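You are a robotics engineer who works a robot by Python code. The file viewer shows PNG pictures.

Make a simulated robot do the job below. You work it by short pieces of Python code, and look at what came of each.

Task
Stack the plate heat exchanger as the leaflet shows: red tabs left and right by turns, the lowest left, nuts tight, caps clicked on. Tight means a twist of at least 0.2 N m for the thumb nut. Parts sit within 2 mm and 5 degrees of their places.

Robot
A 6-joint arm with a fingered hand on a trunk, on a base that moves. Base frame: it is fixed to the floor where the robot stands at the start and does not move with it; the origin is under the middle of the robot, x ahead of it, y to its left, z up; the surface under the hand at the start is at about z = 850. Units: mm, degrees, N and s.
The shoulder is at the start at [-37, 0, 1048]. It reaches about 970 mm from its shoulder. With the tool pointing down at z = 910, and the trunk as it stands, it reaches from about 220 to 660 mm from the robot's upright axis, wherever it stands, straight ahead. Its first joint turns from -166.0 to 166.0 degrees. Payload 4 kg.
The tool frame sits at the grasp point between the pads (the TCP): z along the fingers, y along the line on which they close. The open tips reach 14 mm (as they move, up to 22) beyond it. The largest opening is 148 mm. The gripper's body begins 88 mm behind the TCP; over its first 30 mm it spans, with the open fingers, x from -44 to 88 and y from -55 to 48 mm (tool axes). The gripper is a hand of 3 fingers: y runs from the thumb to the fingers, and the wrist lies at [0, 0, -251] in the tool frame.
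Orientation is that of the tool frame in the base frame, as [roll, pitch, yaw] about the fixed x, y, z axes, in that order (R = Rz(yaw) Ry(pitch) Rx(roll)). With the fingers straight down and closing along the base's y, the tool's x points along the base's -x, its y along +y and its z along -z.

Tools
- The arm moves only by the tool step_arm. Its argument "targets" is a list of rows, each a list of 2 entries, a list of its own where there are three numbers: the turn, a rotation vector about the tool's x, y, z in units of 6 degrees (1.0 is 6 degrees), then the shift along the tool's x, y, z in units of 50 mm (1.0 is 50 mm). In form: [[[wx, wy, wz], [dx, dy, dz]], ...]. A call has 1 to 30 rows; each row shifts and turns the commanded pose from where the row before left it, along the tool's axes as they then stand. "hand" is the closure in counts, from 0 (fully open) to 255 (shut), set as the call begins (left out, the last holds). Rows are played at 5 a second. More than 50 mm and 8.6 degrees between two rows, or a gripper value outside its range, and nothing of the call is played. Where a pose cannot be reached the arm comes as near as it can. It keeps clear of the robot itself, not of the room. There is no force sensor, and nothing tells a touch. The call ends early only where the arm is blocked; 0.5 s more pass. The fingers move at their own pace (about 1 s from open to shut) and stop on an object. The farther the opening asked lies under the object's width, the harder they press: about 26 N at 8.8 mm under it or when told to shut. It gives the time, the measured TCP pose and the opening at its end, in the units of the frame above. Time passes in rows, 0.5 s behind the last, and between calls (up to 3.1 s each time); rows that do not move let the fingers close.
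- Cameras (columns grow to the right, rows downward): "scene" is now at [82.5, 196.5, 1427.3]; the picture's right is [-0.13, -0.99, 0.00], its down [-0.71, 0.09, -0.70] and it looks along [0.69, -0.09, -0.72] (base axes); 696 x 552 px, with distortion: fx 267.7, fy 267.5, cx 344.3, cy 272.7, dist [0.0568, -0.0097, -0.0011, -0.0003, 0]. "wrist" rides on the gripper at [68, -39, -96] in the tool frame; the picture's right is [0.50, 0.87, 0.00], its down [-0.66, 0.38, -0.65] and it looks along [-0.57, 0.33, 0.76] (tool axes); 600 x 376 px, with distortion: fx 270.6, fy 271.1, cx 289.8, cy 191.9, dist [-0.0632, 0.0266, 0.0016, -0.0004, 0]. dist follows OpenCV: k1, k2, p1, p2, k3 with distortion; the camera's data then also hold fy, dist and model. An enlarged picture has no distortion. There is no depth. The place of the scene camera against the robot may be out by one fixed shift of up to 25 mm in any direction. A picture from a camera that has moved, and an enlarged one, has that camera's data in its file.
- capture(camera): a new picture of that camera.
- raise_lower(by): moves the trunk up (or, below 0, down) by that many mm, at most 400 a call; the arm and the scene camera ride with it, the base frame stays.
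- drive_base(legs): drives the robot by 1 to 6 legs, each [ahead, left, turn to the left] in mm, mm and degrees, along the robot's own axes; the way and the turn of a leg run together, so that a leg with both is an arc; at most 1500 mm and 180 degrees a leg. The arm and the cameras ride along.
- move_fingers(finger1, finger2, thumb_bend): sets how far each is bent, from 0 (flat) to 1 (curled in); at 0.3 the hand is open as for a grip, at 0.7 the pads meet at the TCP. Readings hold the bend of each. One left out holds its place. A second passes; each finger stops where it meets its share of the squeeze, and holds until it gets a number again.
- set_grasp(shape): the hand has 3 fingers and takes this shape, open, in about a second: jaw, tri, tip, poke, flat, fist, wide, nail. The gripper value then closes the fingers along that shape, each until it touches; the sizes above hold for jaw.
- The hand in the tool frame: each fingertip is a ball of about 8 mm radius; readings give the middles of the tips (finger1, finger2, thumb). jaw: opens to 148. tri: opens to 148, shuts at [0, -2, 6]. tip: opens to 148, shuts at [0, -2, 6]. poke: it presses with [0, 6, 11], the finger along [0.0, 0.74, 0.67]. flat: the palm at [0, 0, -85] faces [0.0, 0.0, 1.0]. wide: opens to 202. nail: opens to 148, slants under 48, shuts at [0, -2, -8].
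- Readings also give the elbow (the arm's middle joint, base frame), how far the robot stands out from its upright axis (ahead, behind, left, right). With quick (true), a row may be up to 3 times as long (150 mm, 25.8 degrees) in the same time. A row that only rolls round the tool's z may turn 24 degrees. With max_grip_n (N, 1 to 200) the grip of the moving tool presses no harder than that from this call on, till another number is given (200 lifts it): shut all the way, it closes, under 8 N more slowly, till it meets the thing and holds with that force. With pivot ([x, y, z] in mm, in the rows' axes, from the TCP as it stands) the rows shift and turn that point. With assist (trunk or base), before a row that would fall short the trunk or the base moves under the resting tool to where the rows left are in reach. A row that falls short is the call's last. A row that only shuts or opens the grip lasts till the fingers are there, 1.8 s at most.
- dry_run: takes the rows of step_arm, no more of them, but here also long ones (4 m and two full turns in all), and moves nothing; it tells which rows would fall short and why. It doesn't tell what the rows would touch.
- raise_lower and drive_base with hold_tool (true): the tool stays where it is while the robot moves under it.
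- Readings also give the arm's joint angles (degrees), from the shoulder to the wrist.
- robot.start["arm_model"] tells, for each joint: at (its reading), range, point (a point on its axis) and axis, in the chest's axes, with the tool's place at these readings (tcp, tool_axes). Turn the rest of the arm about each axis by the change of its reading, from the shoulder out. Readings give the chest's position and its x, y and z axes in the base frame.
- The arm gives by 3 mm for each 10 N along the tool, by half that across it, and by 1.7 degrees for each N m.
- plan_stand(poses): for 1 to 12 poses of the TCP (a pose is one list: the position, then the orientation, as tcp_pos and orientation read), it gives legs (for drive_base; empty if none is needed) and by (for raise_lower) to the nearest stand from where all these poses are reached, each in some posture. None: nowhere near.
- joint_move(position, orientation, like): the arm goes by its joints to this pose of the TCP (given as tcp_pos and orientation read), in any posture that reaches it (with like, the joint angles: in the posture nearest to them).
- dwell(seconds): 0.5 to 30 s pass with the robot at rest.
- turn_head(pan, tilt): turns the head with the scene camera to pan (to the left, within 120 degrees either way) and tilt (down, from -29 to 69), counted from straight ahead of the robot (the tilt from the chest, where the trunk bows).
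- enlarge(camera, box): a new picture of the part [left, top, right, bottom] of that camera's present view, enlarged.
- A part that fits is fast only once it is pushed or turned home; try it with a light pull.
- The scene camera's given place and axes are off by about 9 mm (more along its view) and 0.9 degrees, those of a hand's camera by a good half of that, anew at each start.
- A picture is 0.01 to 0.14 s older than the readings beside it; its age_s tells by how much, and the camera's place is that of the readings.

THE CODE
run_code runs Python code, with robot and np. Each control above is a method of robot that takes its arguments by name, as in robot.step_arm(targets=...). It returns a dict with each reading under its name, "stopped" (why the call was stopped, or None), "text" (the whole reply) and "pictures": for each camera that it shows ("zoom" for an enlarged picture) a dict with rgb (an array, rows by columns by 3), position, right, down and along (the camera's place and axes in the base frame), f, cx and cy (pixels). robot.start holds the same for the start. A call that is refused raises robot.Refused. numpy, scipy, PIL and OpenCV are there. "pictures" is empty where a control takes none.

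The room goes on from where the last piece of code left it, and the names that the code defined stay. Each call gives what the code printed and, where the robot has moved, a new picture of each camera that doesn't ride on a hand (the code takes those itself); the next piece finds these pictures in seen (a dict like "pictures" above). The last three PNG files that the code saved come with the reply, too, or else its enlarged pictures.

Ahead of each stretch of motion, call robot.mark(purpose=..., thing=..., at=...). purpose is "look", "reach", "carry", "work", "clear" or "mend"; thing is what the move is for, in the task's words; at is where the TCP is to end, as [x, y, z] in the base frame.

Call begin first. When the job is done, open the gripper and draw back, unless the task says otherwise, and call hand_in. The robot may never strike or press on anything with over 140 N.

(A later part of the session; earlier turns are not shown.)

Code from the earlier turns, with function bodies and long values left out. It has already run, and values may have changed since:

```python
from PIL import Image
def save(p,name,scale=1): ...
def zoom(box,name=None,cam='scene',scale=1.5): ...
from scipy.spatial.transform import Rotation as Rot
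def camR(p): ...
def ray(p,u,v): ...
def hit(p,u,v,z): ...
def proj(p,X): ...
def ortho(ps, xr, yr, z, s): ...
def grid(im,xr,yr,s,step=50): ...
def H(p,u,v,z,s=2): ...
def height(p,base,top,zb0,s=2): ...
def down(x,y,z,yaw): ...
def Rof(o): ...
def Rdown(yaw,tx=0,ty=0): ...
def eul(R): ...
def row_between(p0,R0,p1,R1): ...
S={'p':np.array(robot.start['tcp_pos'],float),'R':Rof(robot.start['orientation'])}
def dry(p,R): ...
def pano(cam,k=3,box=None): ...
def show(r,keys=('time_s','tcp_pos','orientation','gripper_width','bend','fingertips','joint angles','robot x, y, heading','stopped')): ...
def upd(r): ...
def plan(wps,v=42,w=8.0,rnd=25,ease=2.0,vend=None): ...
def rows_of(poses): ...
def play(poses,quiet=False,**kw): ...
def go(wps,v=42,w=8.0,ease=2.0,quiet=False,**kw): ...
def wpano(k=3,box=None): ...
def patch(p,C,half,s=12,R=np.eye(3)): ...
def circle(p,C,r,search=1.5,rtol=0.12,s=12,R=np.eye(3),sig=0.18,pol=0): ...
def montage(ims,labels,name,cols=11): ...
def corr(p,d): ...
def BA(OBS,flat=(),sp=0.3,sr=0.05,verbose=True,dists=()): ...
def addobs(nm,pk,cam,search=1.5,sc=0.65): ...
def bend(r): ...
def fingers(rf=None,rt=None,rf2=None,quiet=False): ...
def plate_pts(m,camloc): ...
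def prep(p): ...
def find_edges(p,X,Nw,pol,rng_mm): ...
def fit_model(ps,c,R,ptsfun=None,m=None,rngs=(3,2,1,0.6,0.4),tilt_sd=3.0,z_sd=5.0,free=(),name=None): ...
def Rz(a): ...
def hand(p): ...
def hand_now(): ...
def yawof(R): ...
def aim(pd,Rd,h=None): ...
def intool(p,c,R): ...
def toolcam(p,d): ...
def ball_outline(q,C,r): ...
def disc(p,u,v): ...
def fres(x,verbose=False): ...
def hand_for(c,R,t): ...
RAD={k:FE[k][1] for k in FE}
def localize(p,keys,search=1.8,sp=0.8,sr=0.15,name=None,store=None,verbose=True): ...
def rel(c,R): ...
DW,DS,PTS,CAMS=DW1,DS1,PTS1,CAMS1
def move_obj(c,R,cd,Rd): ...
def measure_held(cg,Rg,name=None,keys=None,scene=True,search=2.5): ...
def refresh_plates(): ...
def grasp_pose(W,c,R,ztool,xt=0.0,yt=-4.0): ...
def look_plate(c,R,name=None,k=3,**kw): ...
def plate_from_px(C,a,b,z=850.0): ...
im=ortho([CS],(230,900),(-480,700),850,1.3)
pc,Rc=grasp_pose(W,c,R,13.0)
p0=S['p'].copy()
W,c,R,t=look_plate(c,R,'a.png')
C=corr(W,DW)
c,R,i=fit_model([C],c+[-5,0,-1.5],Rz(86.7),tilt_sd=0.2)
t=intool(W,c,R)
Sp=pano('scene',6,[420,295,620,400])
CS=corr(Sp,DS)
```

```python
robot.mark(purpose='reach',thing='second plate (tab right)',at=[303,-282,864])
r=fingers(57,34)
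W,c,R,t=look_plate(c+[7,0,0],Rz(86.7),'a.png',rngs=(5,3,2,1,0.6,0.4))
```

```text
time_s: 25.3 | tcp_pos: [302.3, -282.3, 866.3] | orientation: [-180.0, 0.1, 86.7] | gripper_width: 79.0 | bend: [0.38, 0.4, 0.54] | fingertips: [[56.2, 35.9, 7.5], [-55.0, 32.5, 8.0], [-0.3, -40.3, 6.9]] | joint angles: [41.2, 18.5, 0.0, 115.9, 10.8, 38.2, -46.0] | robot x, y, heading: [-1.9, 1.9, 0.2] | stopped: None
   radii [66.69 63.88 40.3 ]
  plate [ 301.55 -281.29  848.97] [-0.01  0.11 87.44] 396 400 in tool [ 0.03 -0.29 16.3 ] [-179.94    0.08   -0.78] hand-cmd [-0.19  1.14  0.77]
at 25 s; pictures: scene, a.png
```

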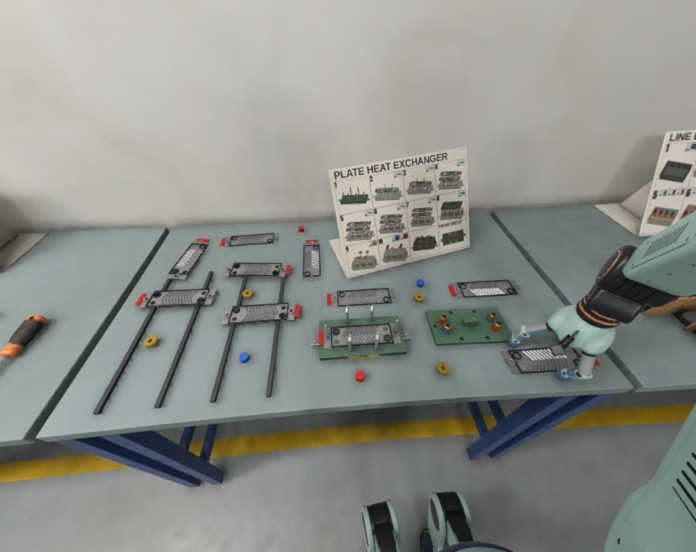

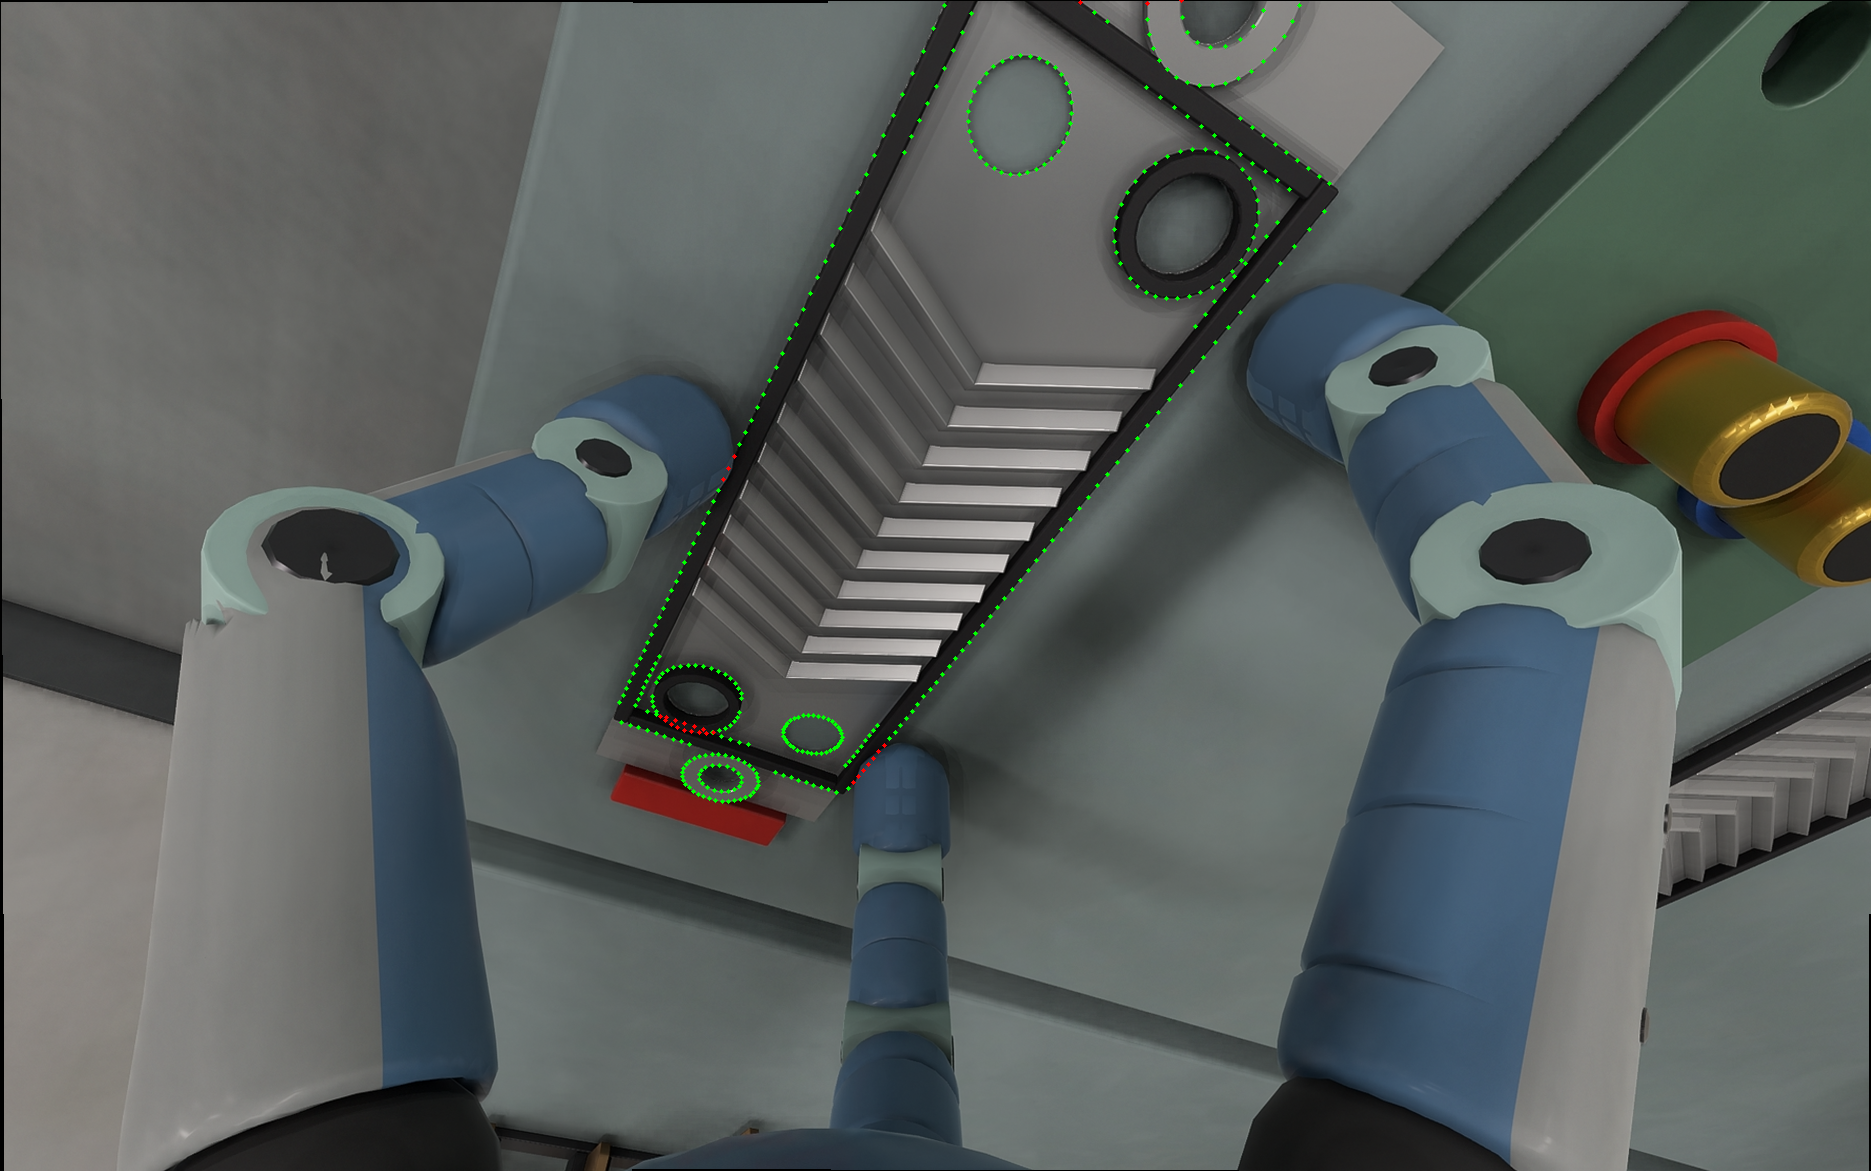

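```python
r=play([(S['p']+[0,0,0.8],S['R'])],max_grip_n=20)
r=fingers(55,32)
W,c,R,t=look_plate(c,R,'a.png')
```

```text
time_s: 26.0 | tcp_pos: [301.2, -282.1, 864.5] | orientation: [-179.9, -0.2, 86.9] | gripper_width: 77.1 | bend: [0.36, 0.37, 0.56] | fingertips: [[59.7, 37.1, 6.0], [-60.2, 34.3, 6.6], [-0.5, -33.5, 4.9]] | joint angles: [41.4, 18.6, 0.0, 116.0, 11.3, 38.3, -46.6] | robot x, y, heading: [-1.9, 1.9, 0.2] | stopped: None
   err [-0.81  0.32 -0.81] [-0.01  0.01 -0.07]
time_s: 27.0 | tcp_pos: [302.0, -282.1, 866.2] | orientation: [-179.9, -0.2, 86.9] | gripper_width: 57.0 | bend: [0.46, 0.45, 0.57] | fingertips: [[44.5, 27.7, 5.2], [-47.2, 27.8, 4.9], [0.2, -27.9, 3.6]] | joint angles: [41.3, 18.5, 0.0, 115.9, 11.2, 38.4, -46.5] | robot x, y, heading: [-1.9, 1.9, 0.2] | stopped: None
   radii [52.42 54.78 27.9 ]
  plate [ 300.99 -281.65  849.16] [ 0.12  0.06 87.1 ] 371 376 in tool [-0.3  -0.68 16.09] [-179.86   -0.19   -0.26] hand-cmd [-0.34  0.99 -0.05]
at 27 s; pictures: scene, a.png
```

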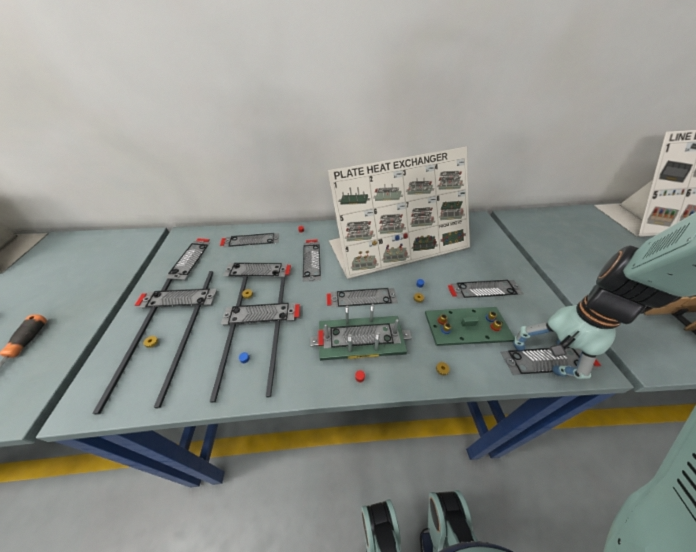

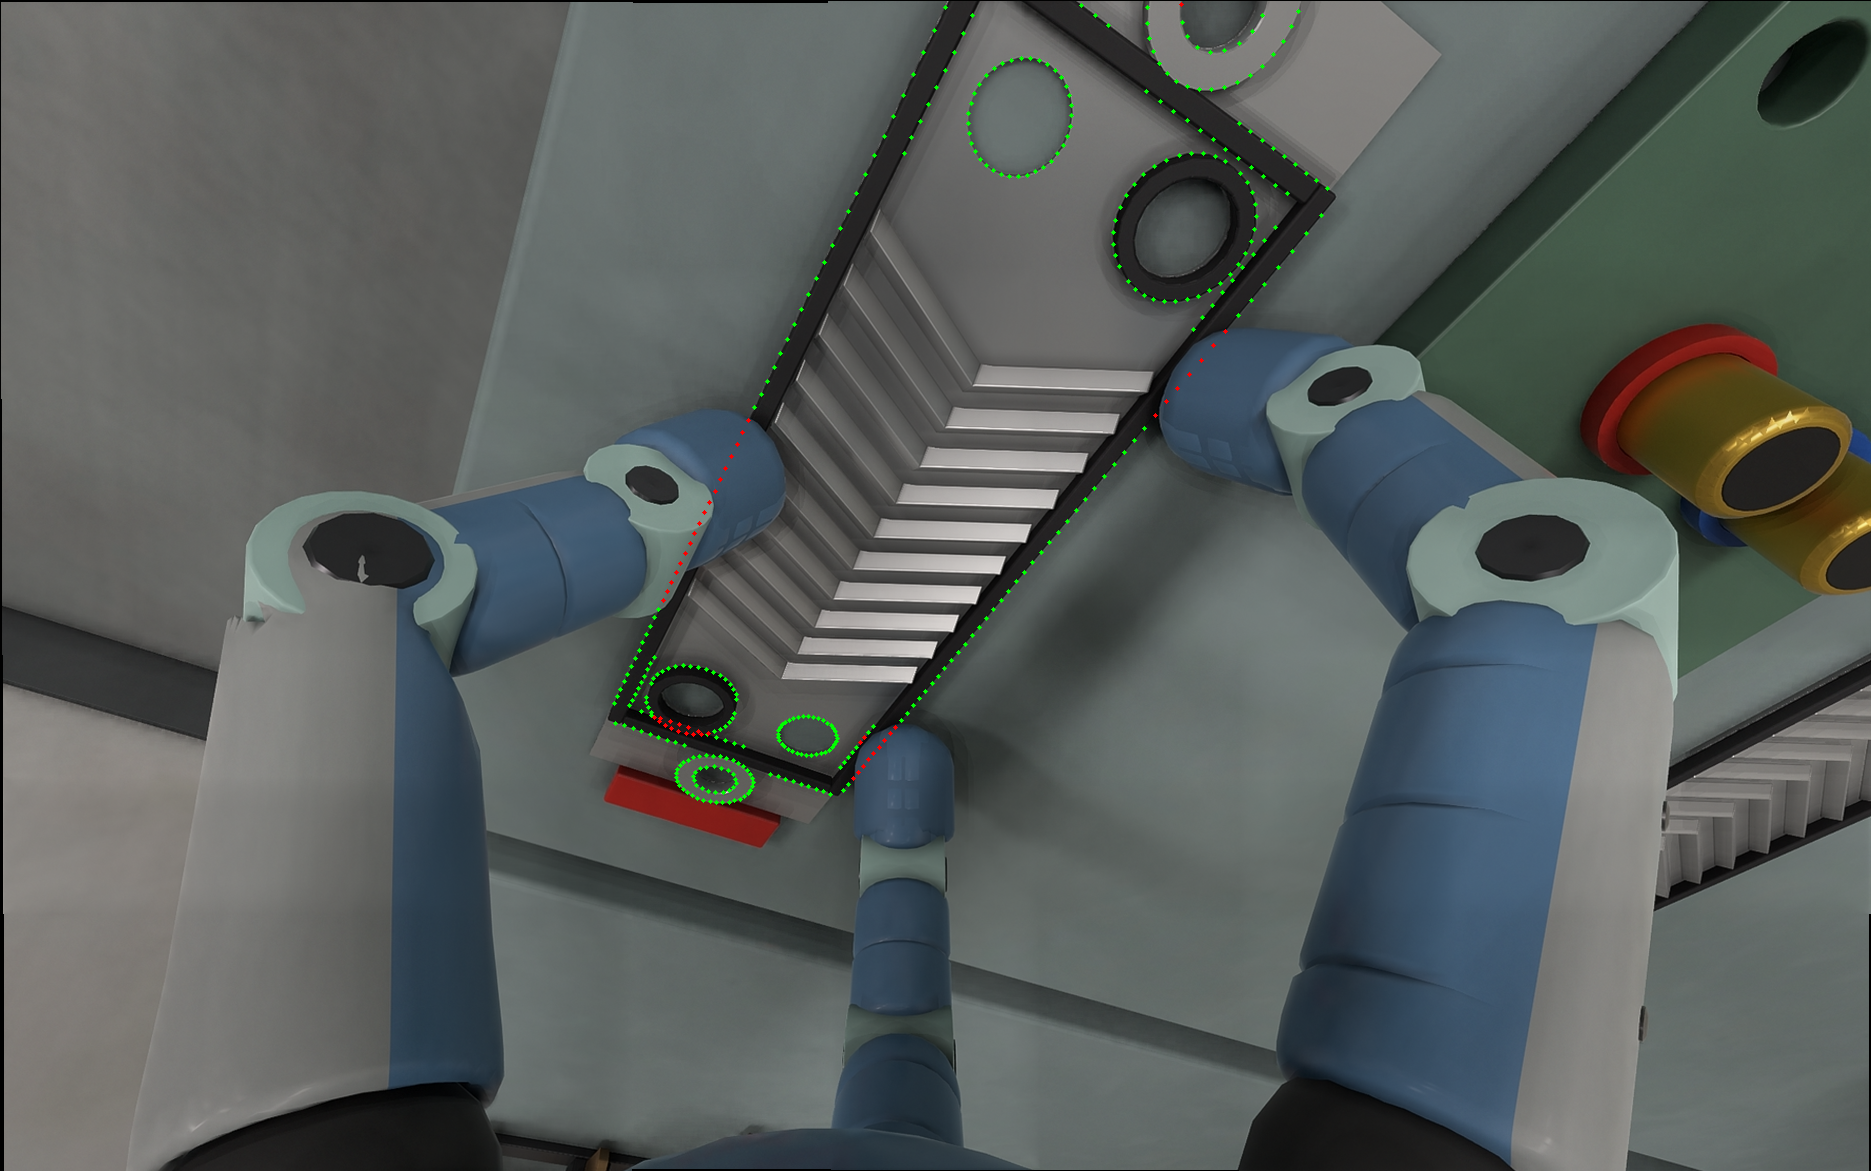

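```python
robot.mark(purpose='mend',thing='second plate (grip rode over its edge)',at=[302,-282,863])
r=fingers(67,41)
Rn=S['R']@Rot.from_rotvec([-0.8,0,0],degrees=True).as_matrix()
print('thumb z - finger z',(Rn@[0,-38,6])[2]-(Rn@[0,33,6])[2])
r=play([(S['p']+[0,0,-1.3],Rn),(S['p']+[0,0,-2.6],Rn)],max_grip_n=14)
W,c,R,t=look_plate(c,R,'a.png')
```

```text
time_s: 27.9 | tcp_pos: [303.5, -282.1, 864.6] | orientation: [-179.9, -0.3, 86.8] | gripper_width: 79.1 | bend: [0.39, 0.37, 0.51] | fingertips: [[56.8, 33.0, 6.2], [-58.5, 35.8, 4.9], [0.6, -41.4, 5.0]] | joint angles: [41.4, 18.7, 0.0, 115.9, 11.4, 38.3, -46.6] | robot x, y, heading: [-1.9, 1.9, 0.2] | stopped: None
   radii [65.69 68.58 41.4 ]
thumb z - finger z -0.8490940858420464
time_s: 28.8 | tcp_pos: [302.7, -281.9, 863.9] | orientation: [179.1, 0.0, 86.8] | gripper_width: 74.9 | bend: [0.38, 0.38, 0.53] | fingertips: [[58.0, 32.9, 7.0], [-57.8, 33.0, 6.0], [0.3, -35.6, 4.1]] | joint angles: [41.6, 18.4, 0.0, 116.7, 12.3, 37.1, -47.7] | robot x, y, heading: [-1.9, 1.9, 0.2] | stopped: None
   err [0.69 0.52 1.19] [-0.21 -0.19  0.03]
  plate [ 301.42 -281.64  849.37] [-0.06  0.06 86.41] 399 405 in tool [-0.39 -1.48 14.01] [-179.12   -0.03    0.42] hand-cmd [0.67 1.11 0.7 ]
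at 29 s; pictures: scene, a.png
```

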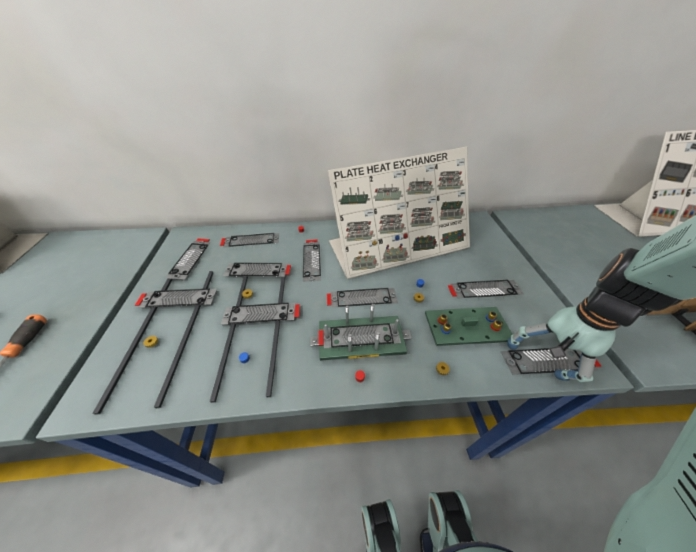

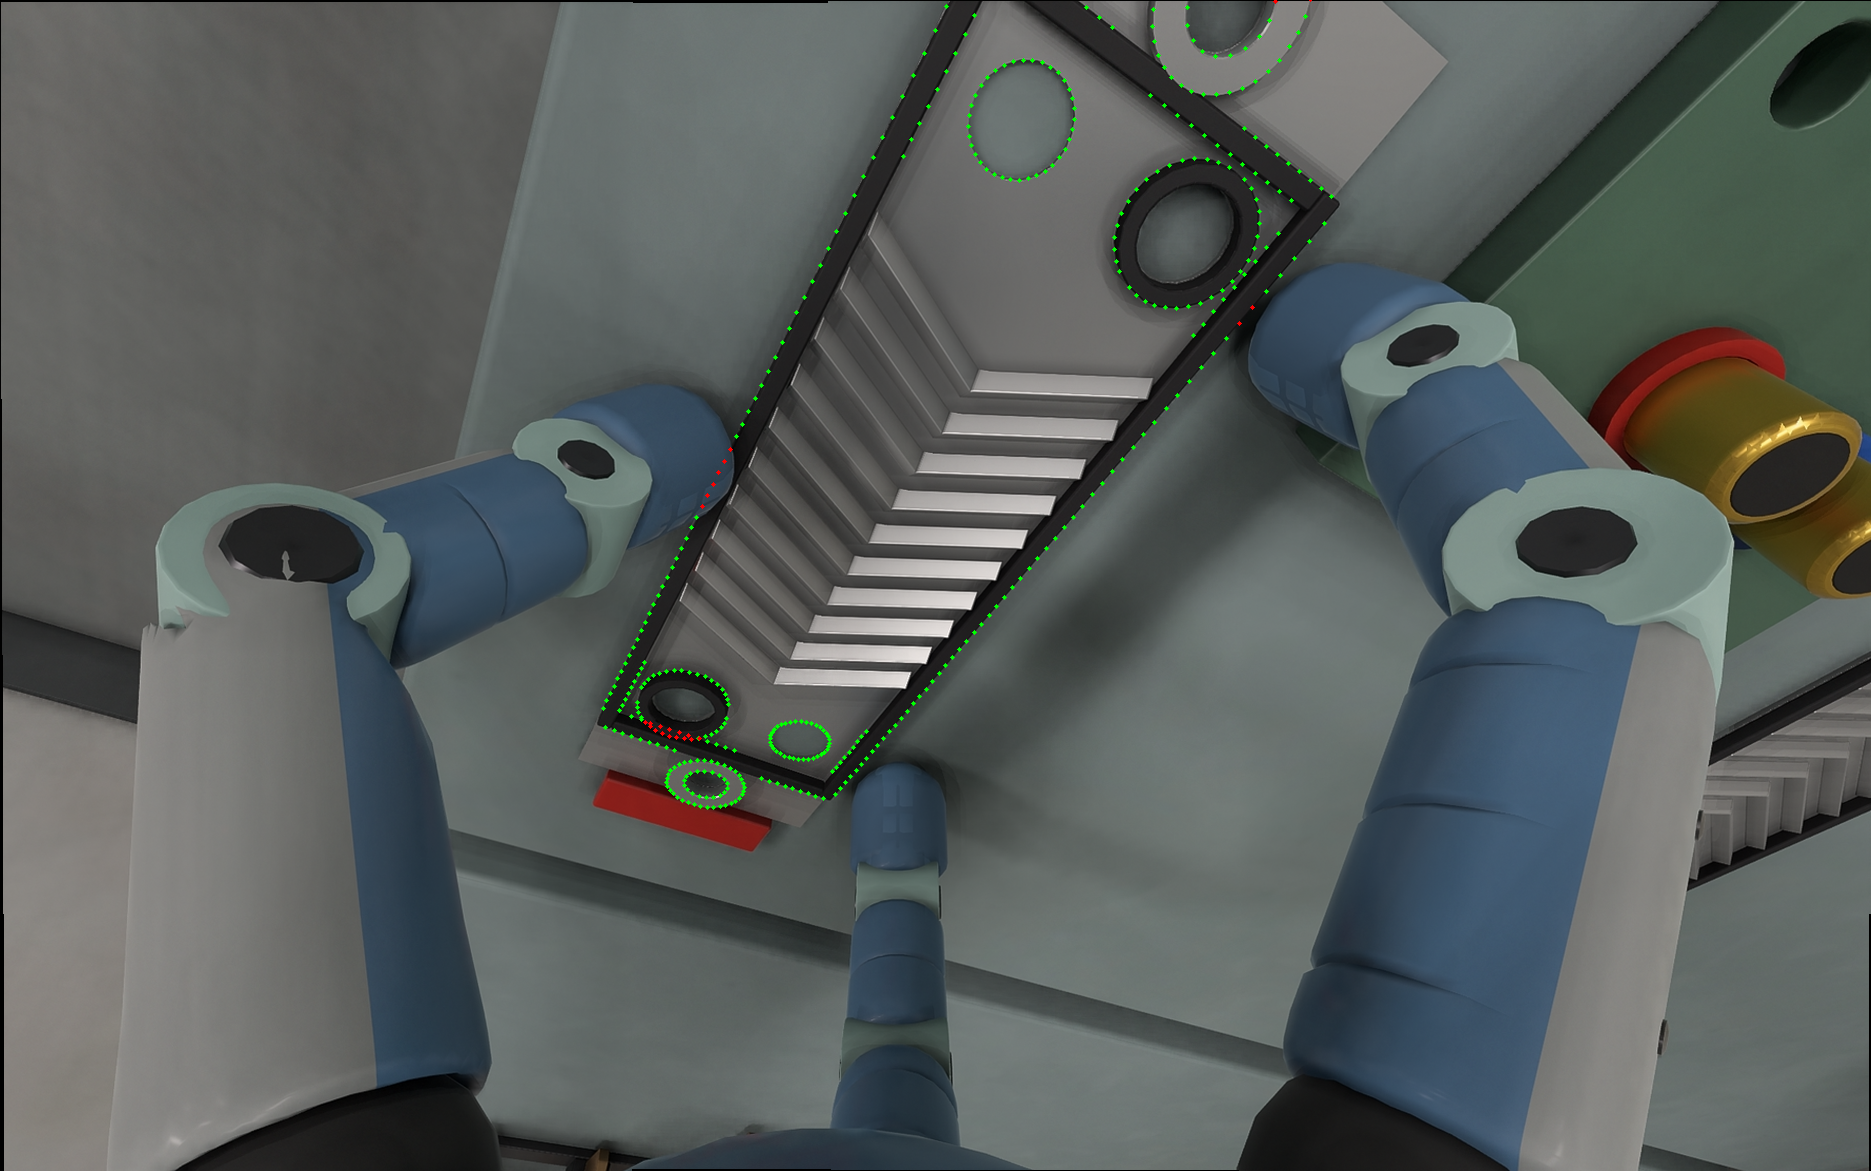

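```python
r=fingers(57,32)
W,c,R,t=look_plate(c,R,'a.png')
```

```text
time_s: 30.1 | tcp_pos: [302.7, -283.4, 866.0] | orientation: [179.0, 0.3, 86.7] | gripper_width: 67.8 | bend: [0.43, 0.44, 0.52] | fingertips: [[50.1, 29.2, 6.0], [-48.9, 28.4, 6.5], [0.3, -35.6, 4.1]] | joint angles: [41.5, 18.3, 0.0, 116.7, 12.1, 36.9, -47.3] | robot x, y, heading: [-1.9, 1.9, 0.2] | stopped: None
   radii [57.99 56.55 35.6 ]
  plate [ 300.75 -283.29  849.34] [-0.02 -0.   86.15] 384 386 in tool [ 0.63 -1.74 15.  ] [-179.      0.22    0.51] hand-cmd [ 0.17 -1.52  1.67]
at 30 s; pictures: scene, a.png
```

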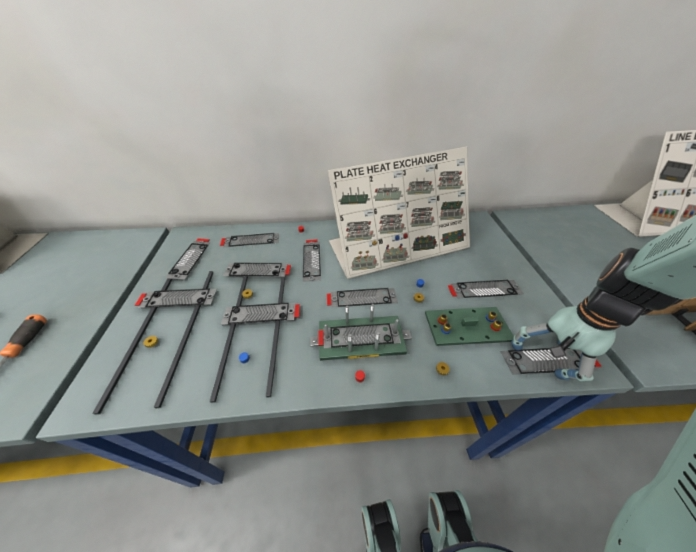

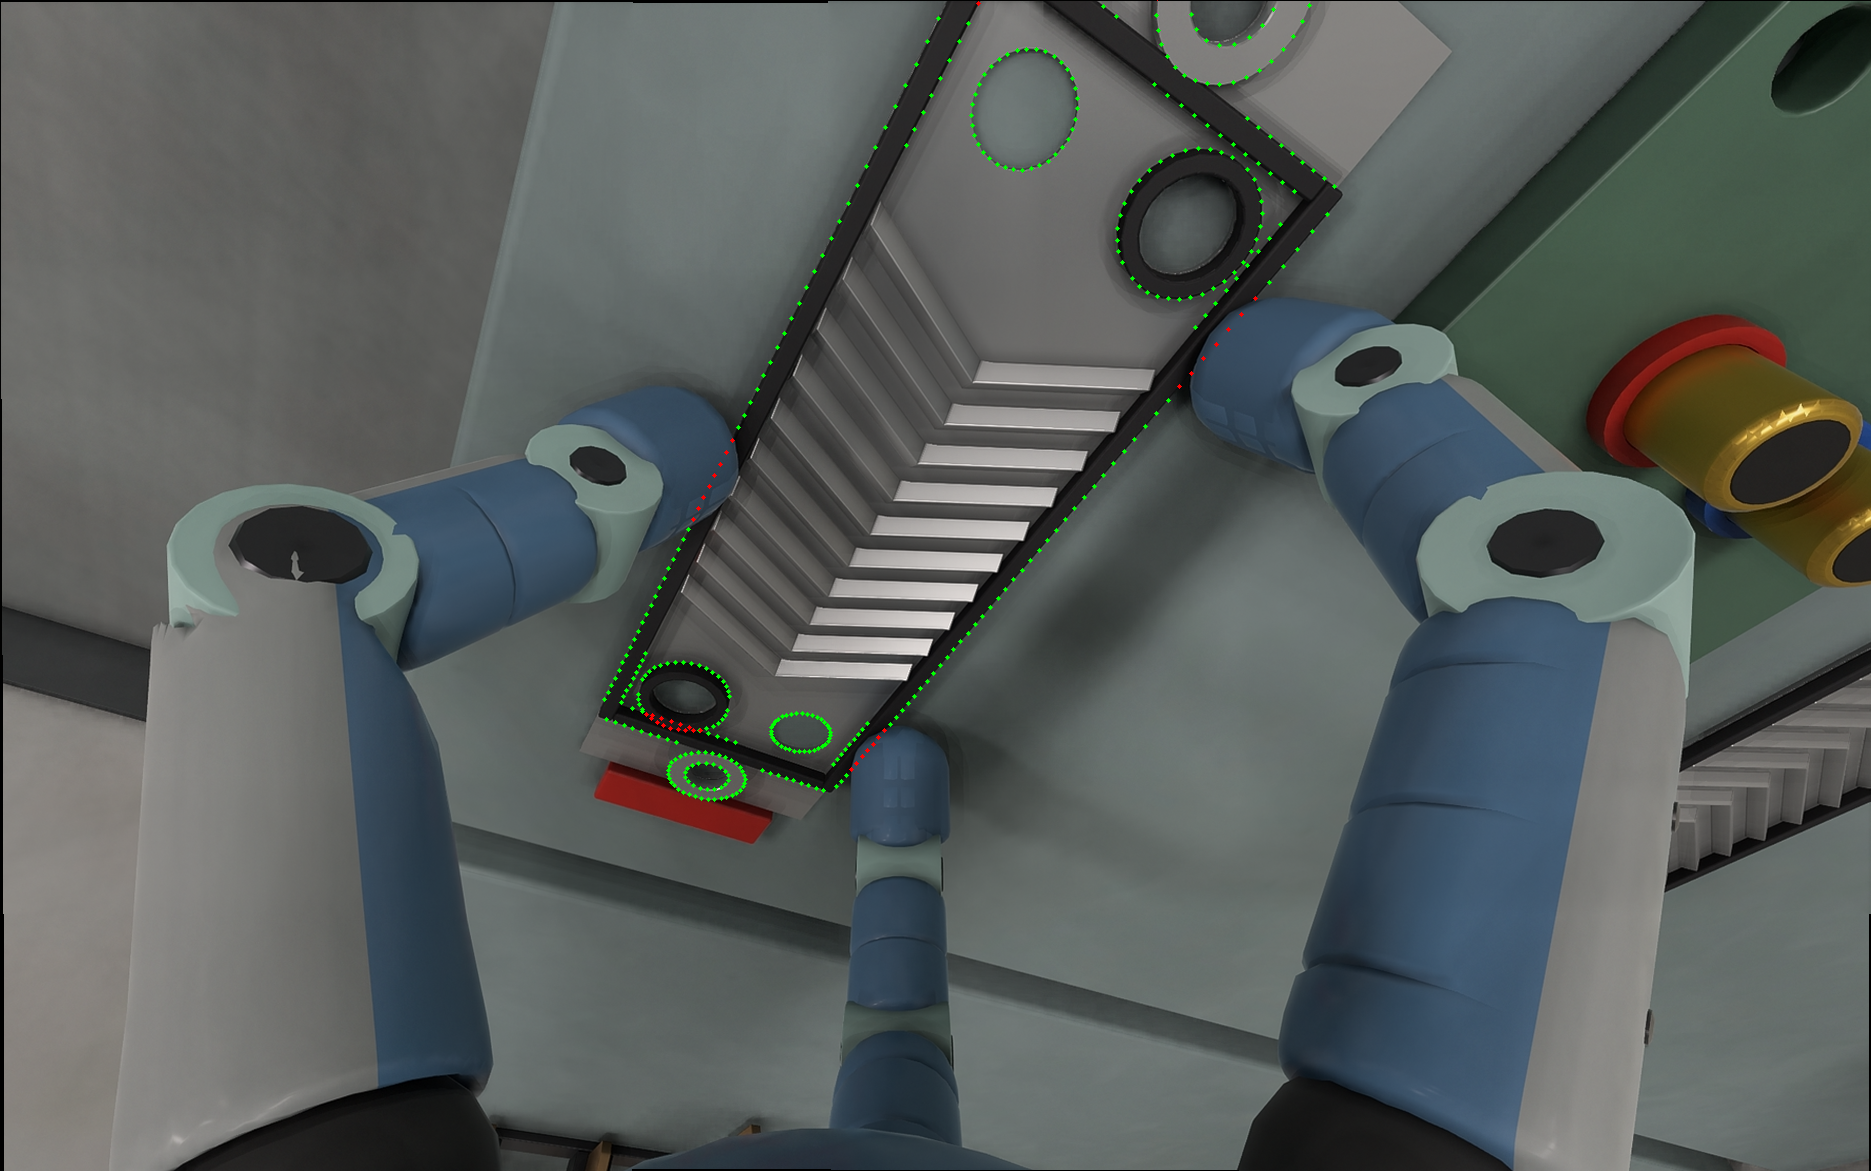

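```python
robot.mark(purpose='carry',thing='second plate (tab right)',at=[411,115,880])
p0=S['p'].copy()
r=play([(p0+[0,0,d],S['R']) for d in (1.5,4,7,11)])
W,c,R,t=look_plate(c,R,'a.png',rngs=(5,3,2,1,0.6,0.4))
```

```text
time_s: 31.4 | tcp_pos: [301.5, -283.1, 873.5] | orientation: [179.3, -0.2, 86.7] | gripper_width: 67.0 | bend: [0.43, 0.45, 0.55] | fingertips: [[50.3, 30.9, 6.2], [-46.1, 27.9, 6.2], [-0.2, -34.8, 5.5]] | joint angles: [41.8, 17.5, 0.0, 116.1, 11.9, 38.8, -47.3] | robot x, y, heading: [-1.9, 1.9, 0.2] | stopped: None
   err [-0.51 -0.68 -0.21] [-0.02  0.01  0.13]
  plate [ 302.74 -281.81  850.32] [ 0.    0.11 86.21] 394 398 in tool [ 0.18 -0.97 22.83] [-179.14   -0.23    0.45] hand-cmd [ 1.34  0.36 -0.54]
at 31 s; pictures: scene, a.png
```

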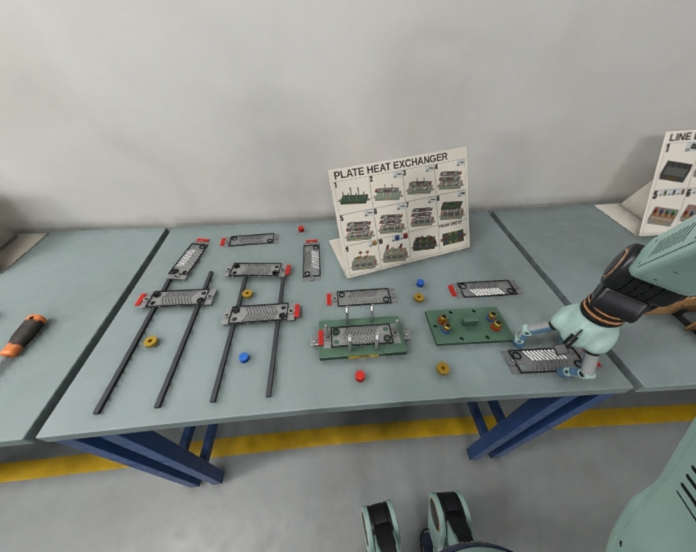

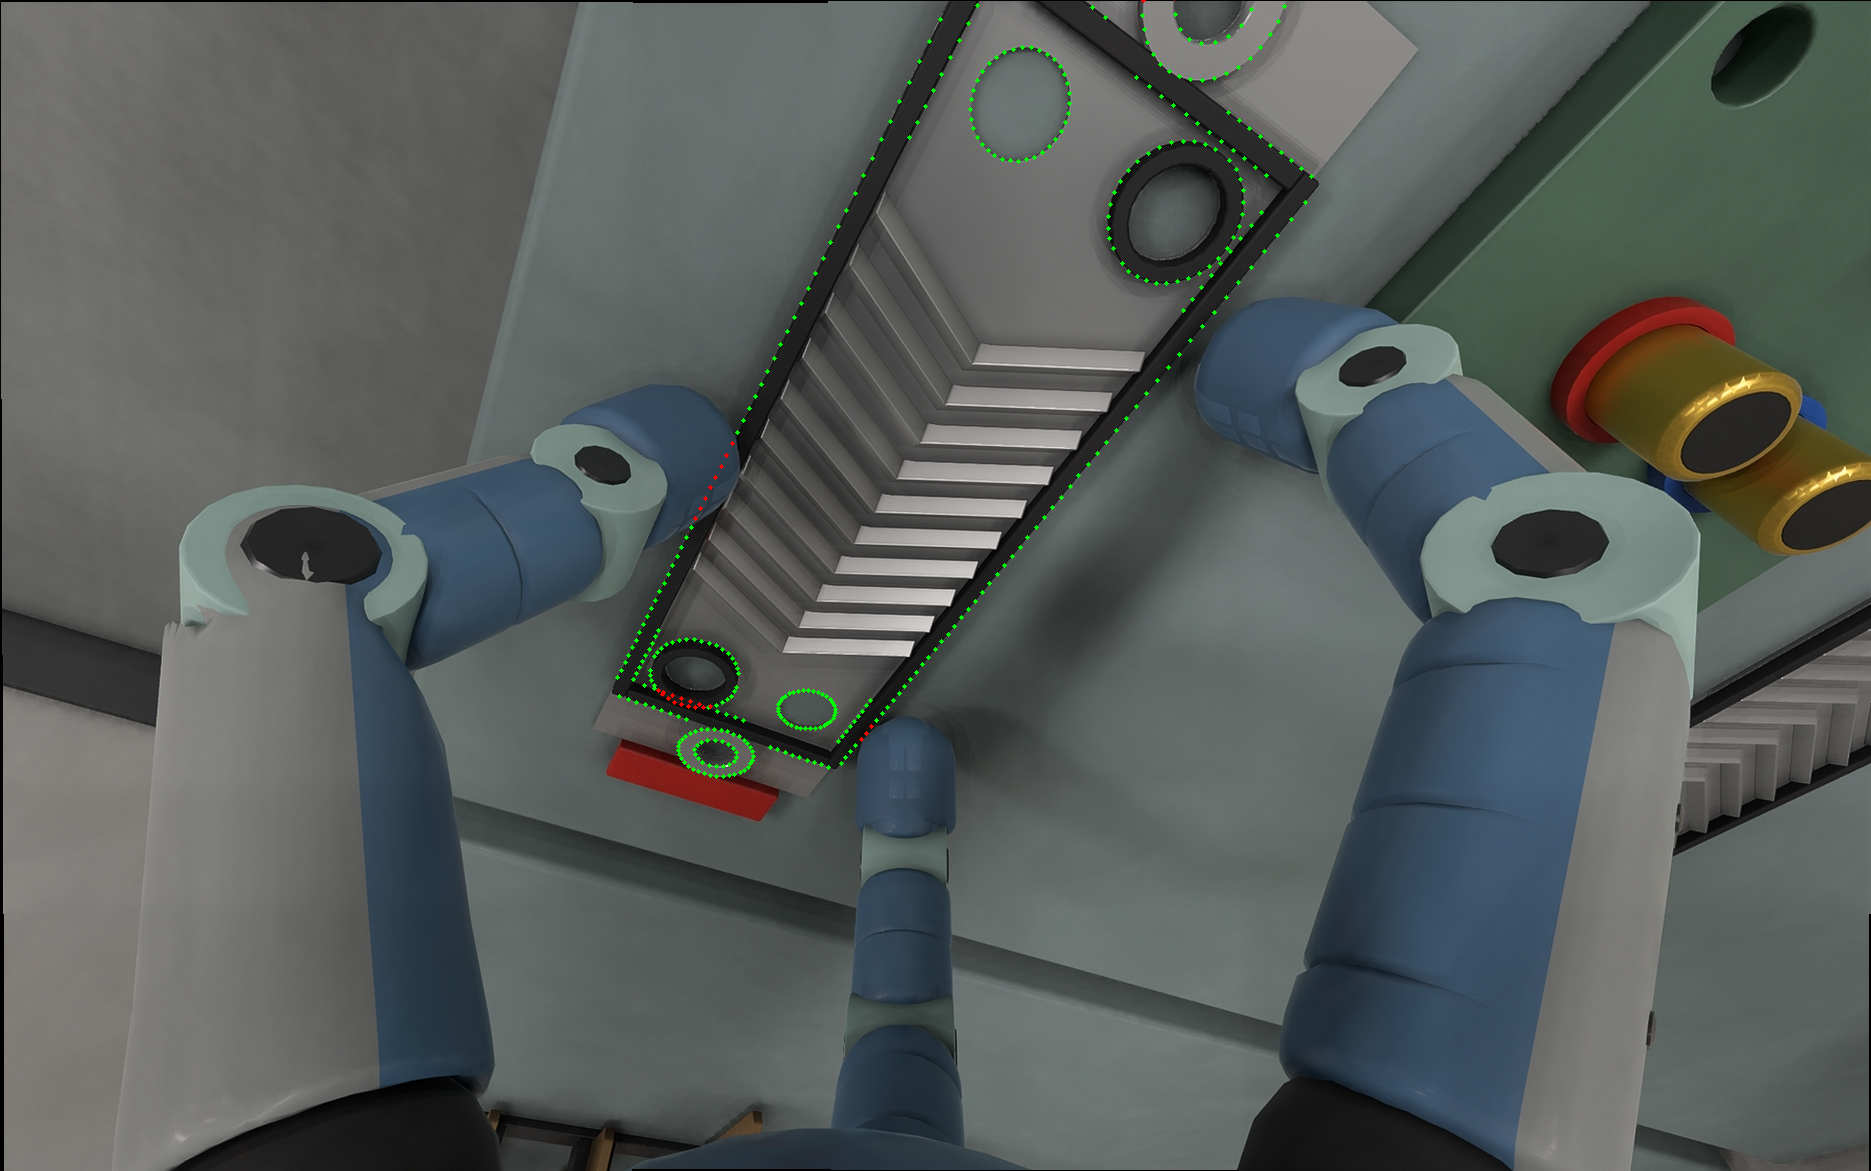

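```python
robot.mark(purpose='mend',thing='second plate (stayed on the table)',at=[306,-282,886])
r=go([(S['p']+[0,0,14],Rdown(86.4),10)],ease=1,quiet=True)
r=upd(robot.set_grasp(shape='nail')); show(r)
def hv(r_): return int(round(255*(82-r_)/74))
r=play([(S['p'],S['R'])]*2,hand=hv(52)); print(r['text'])
W,c,R,t=look_plate(c,R,'a.png')
z=zoom([490,290,620,393],'b.png',scale=2)
```

```text
time_s: 33.3 | tcp_pos: [301.3, -282.3, 887.1] | orientation: [179.7, -0.2, 86.3] | gripper_width: 142.5 | bend: [0.3, 0.3, 0.32] | fingertips: [[71.6, 41.3, 6.3], [-70.2, 41.5, 6.1], [-0.2, -79.8, 6.9]] | joint angles: [41.8, 16.1, 0.0, 115.5, 10.9, 41.2, -45.8] | robot x, y, heading: [-1.9, 1.9, 0.2] | stopped: None
time_s: 35.1 | tcp_pos: [301.4, -282.3, 887.1] | orientation: [179.7, -0.2, 86.3] | gripper_width: 88.6 | bend: [0.46, 0.46, 0.46] | fingertips: [[45.1, 26.1, 6.2], [-44.9, 25.9, 5.8], [-0.4, -52.0, 6.7]] | joint angles: [41.8, 16.1, 0.0, 115.5, 10.9, 41.2, -45.8] | robot x, y, heading: [-1.9, 1.9, 0.2] | stopped: None
   err [-0.61  0.12 -0.61] [-0.3  0.2  0.1]
time_s: 35.1
tcp_pos: [301.4, -282.3, 887.1]
orientation: [179.7, -0.2, 86.3]
gripper_width: 88.6
shape: nail
bend: [0.46, 0.46, 0.46]
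fingertips: [[45.1, 26.1, 6.2], [-44.9, 25.9, 5.8], [-0.4, -52.0, 6.7]]
joint angles: [41.8, 16.1, 0.0, 115.5, 10.9, 41.2, -45.8]
elbow: [129.5, -95.7, 1373.4]
joints allow a turn about the tool's z of: [210.0, -120.0]
trunk travel left (down, up): [-199.0, 117.0]
robot x, y, heading: [-1.9, 1.9, 0.2]
stands out: [360.0, 309.0, 344.0, 357.0]
chest position: [-65.6, 0.2, 1053.2]
chest axes: [[0.9838, 0.0, -0.1791], [0.0, 1.0, 0.0], [0.1791, 0.0, 0.9838]]
head pan, tilt: [-7.3, 45.7]
  plate [ 302.49 -282.97  848.92] [ 0.16  0.13 86.29] 403 407 in tool [-0.58 -0.52 37.13] [-179.53   -0.18   -0.04] hand-cmd [ 0.83 -0.03 -1.66]
at 35 s; pictures: scene, a.png, b.png
```

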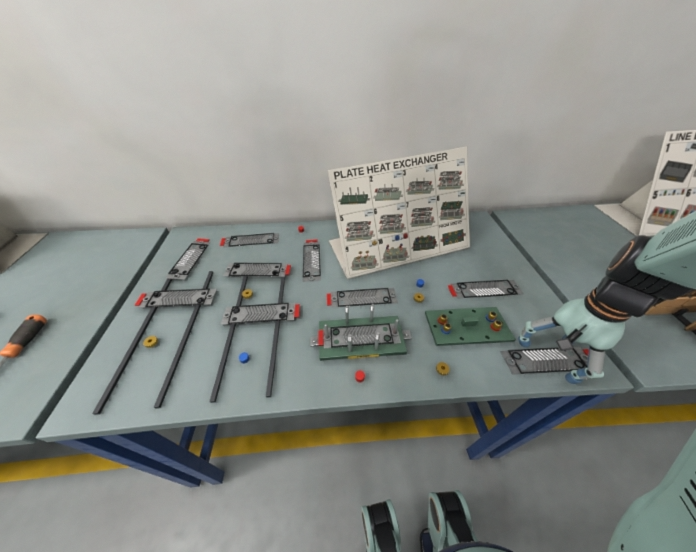

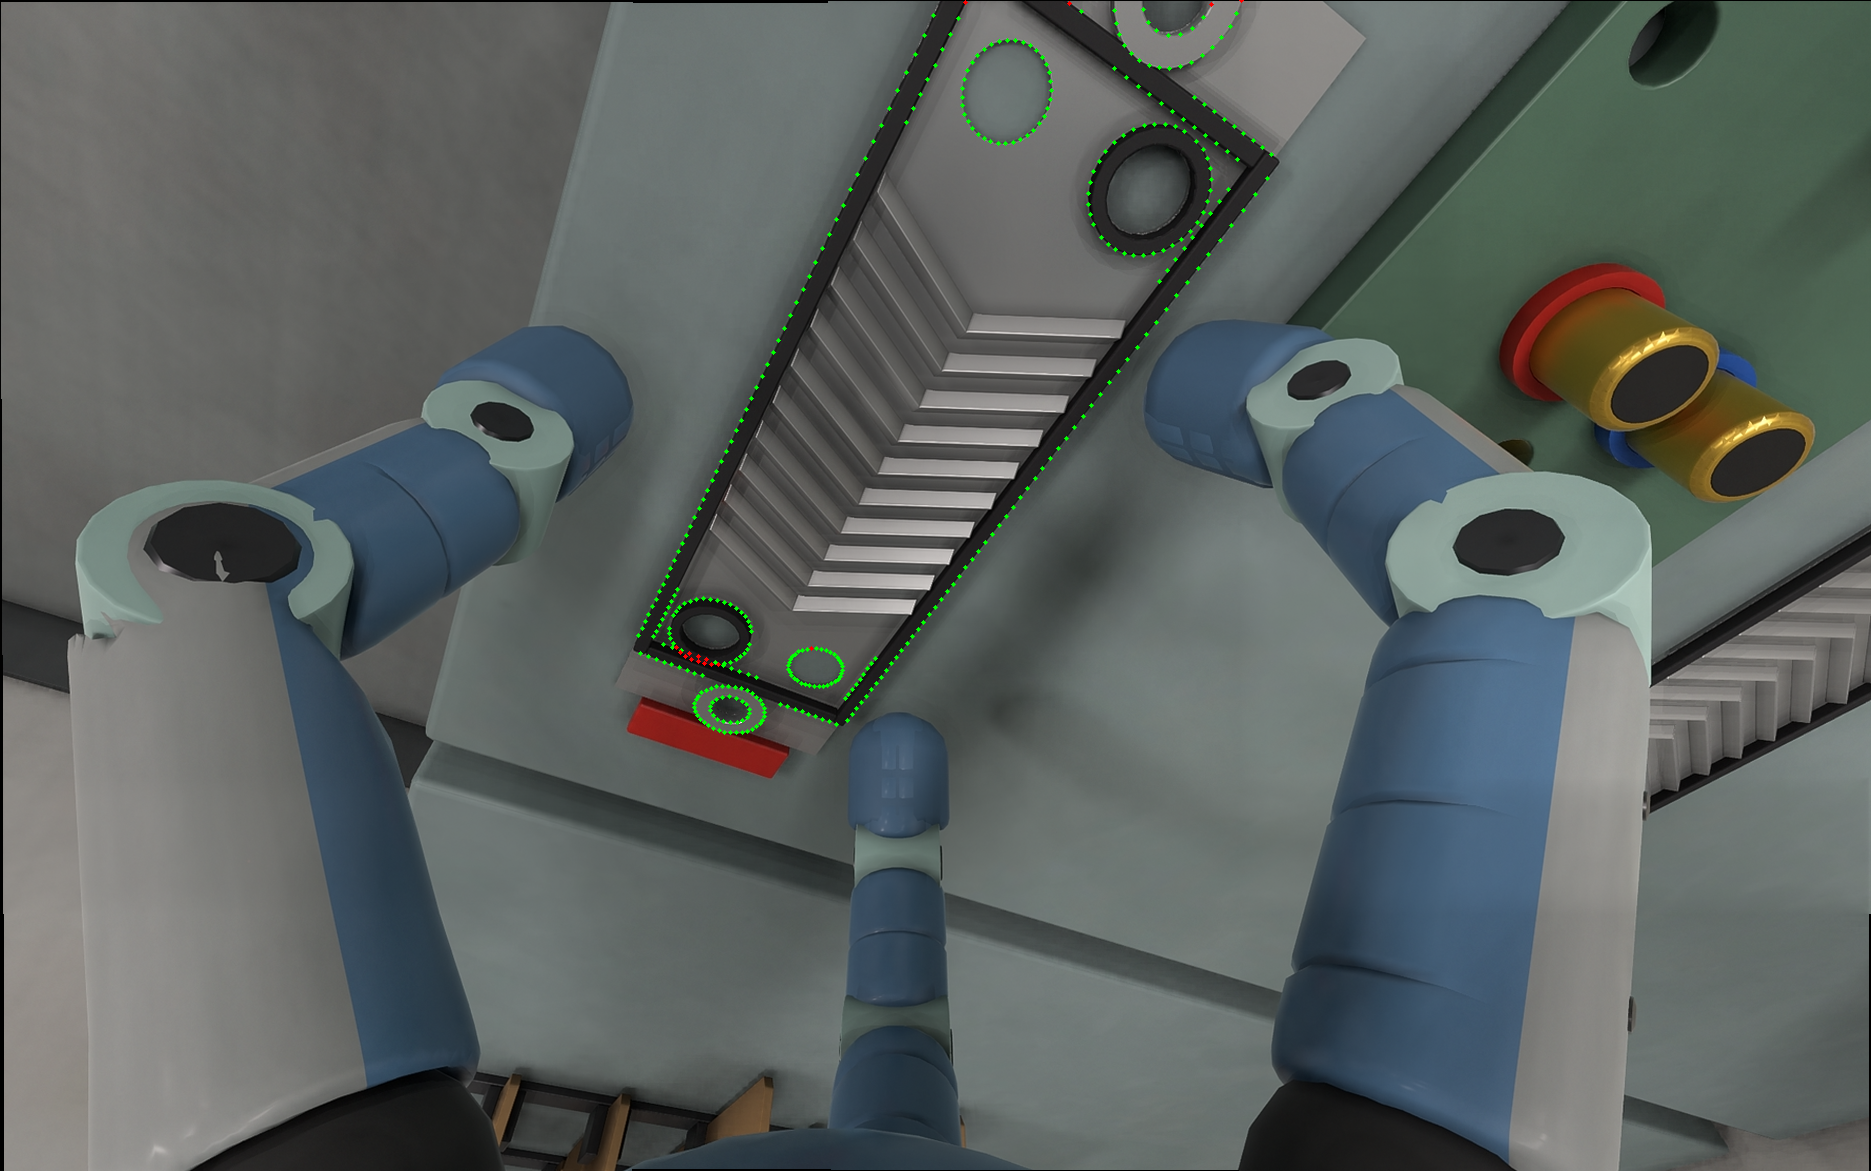

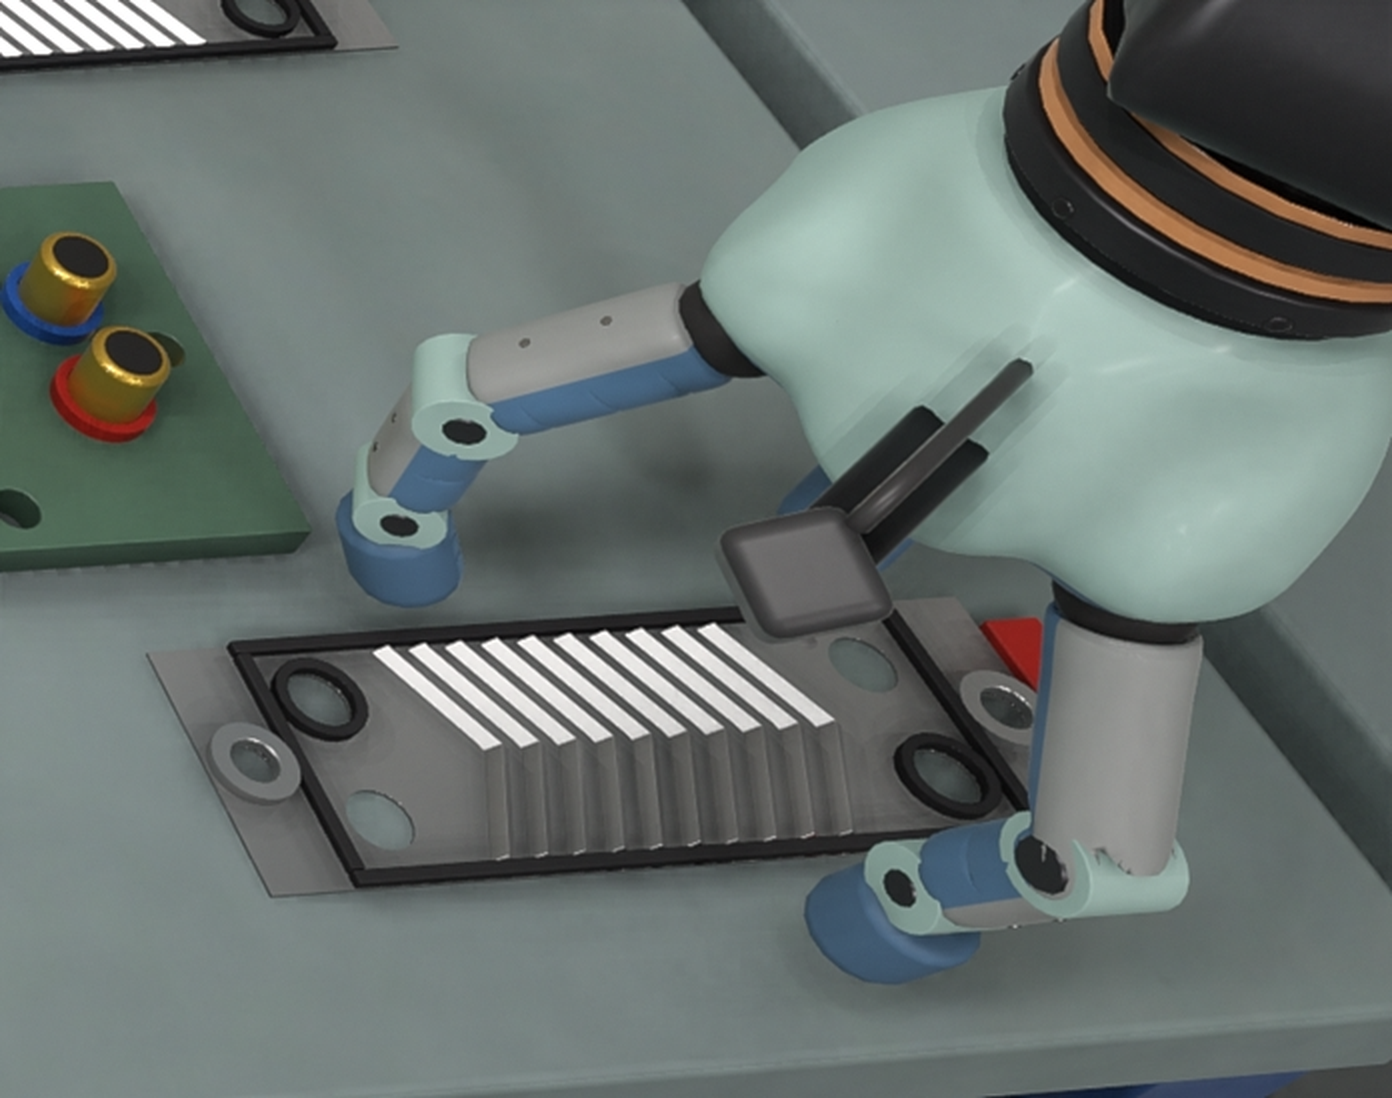

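```python
robot.mark(purpose='look',thing='nail shape for the second plate',at=[302,-282,887])
r=play([(S['p'],S['R'])]*2,hand=hv(37))
Wn1=wpano(3); z=zoom([490,290,620,393],None); zs1=z
r=play([(S['p'],S['R'])]*2,hand=hv(32))
Wn2=wpano(3); zs2=zoom([490,290,620,393],None)
Image.fromarray(np.vstack([Wn1['rgb'][250:900,150:1750],Wn2['rgb'][250:900,150:1750]])).save('a.png')
Image.fromarray(np.hstack([zs1['rgb'],zs2['rgb']])).save('b.png')
```

```text
time_s: 36.4 | tcp_pos: [301.4, -282.3, 887.1] | orientation: [179.7, -0.2, 86.3] | gripper_width: 57.4 | bend: [0.59, 0.59, 0.48] | fingertips: [[28.9, 17.1, -2.9], [-28.0, 15.8, -2.7], [0.2, -35.1, -1.4]] | joint angles: [41.8, 16.1, 0.0, 115.5, 10.9, 41.1, -45.8] | robot x, y, heading: [-1.9, 1.9, 0.2] | stopped: None
   err [-0.61  0.12 -0.61] [-0.3  0.2  0.1]
time_s: 37.8 | tcp_pos: [301.4, -282.3, 887.1] | orientation: [179.7, -0.2, 86.3] | gripper_width: 48.0 | bend: [0.61, 0.61, 0.5] | fingertips: [[26.4, 15.4, -7.6], [-28.1, 15.6, -8.1], [-0.8, -31.7, -7.2]] | joint angles: [41.8, 16.1, 0.0, 115.5, 10.9, 41.2, -45.8] | robot x, y, heading: [-1.9, 1.9, 0.2] | stopped: None
   err [-0.61  0.12 -0.61] [-0.3  0.2  0.1]
at 38 s; pictures: scene, a.png, b.png
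```

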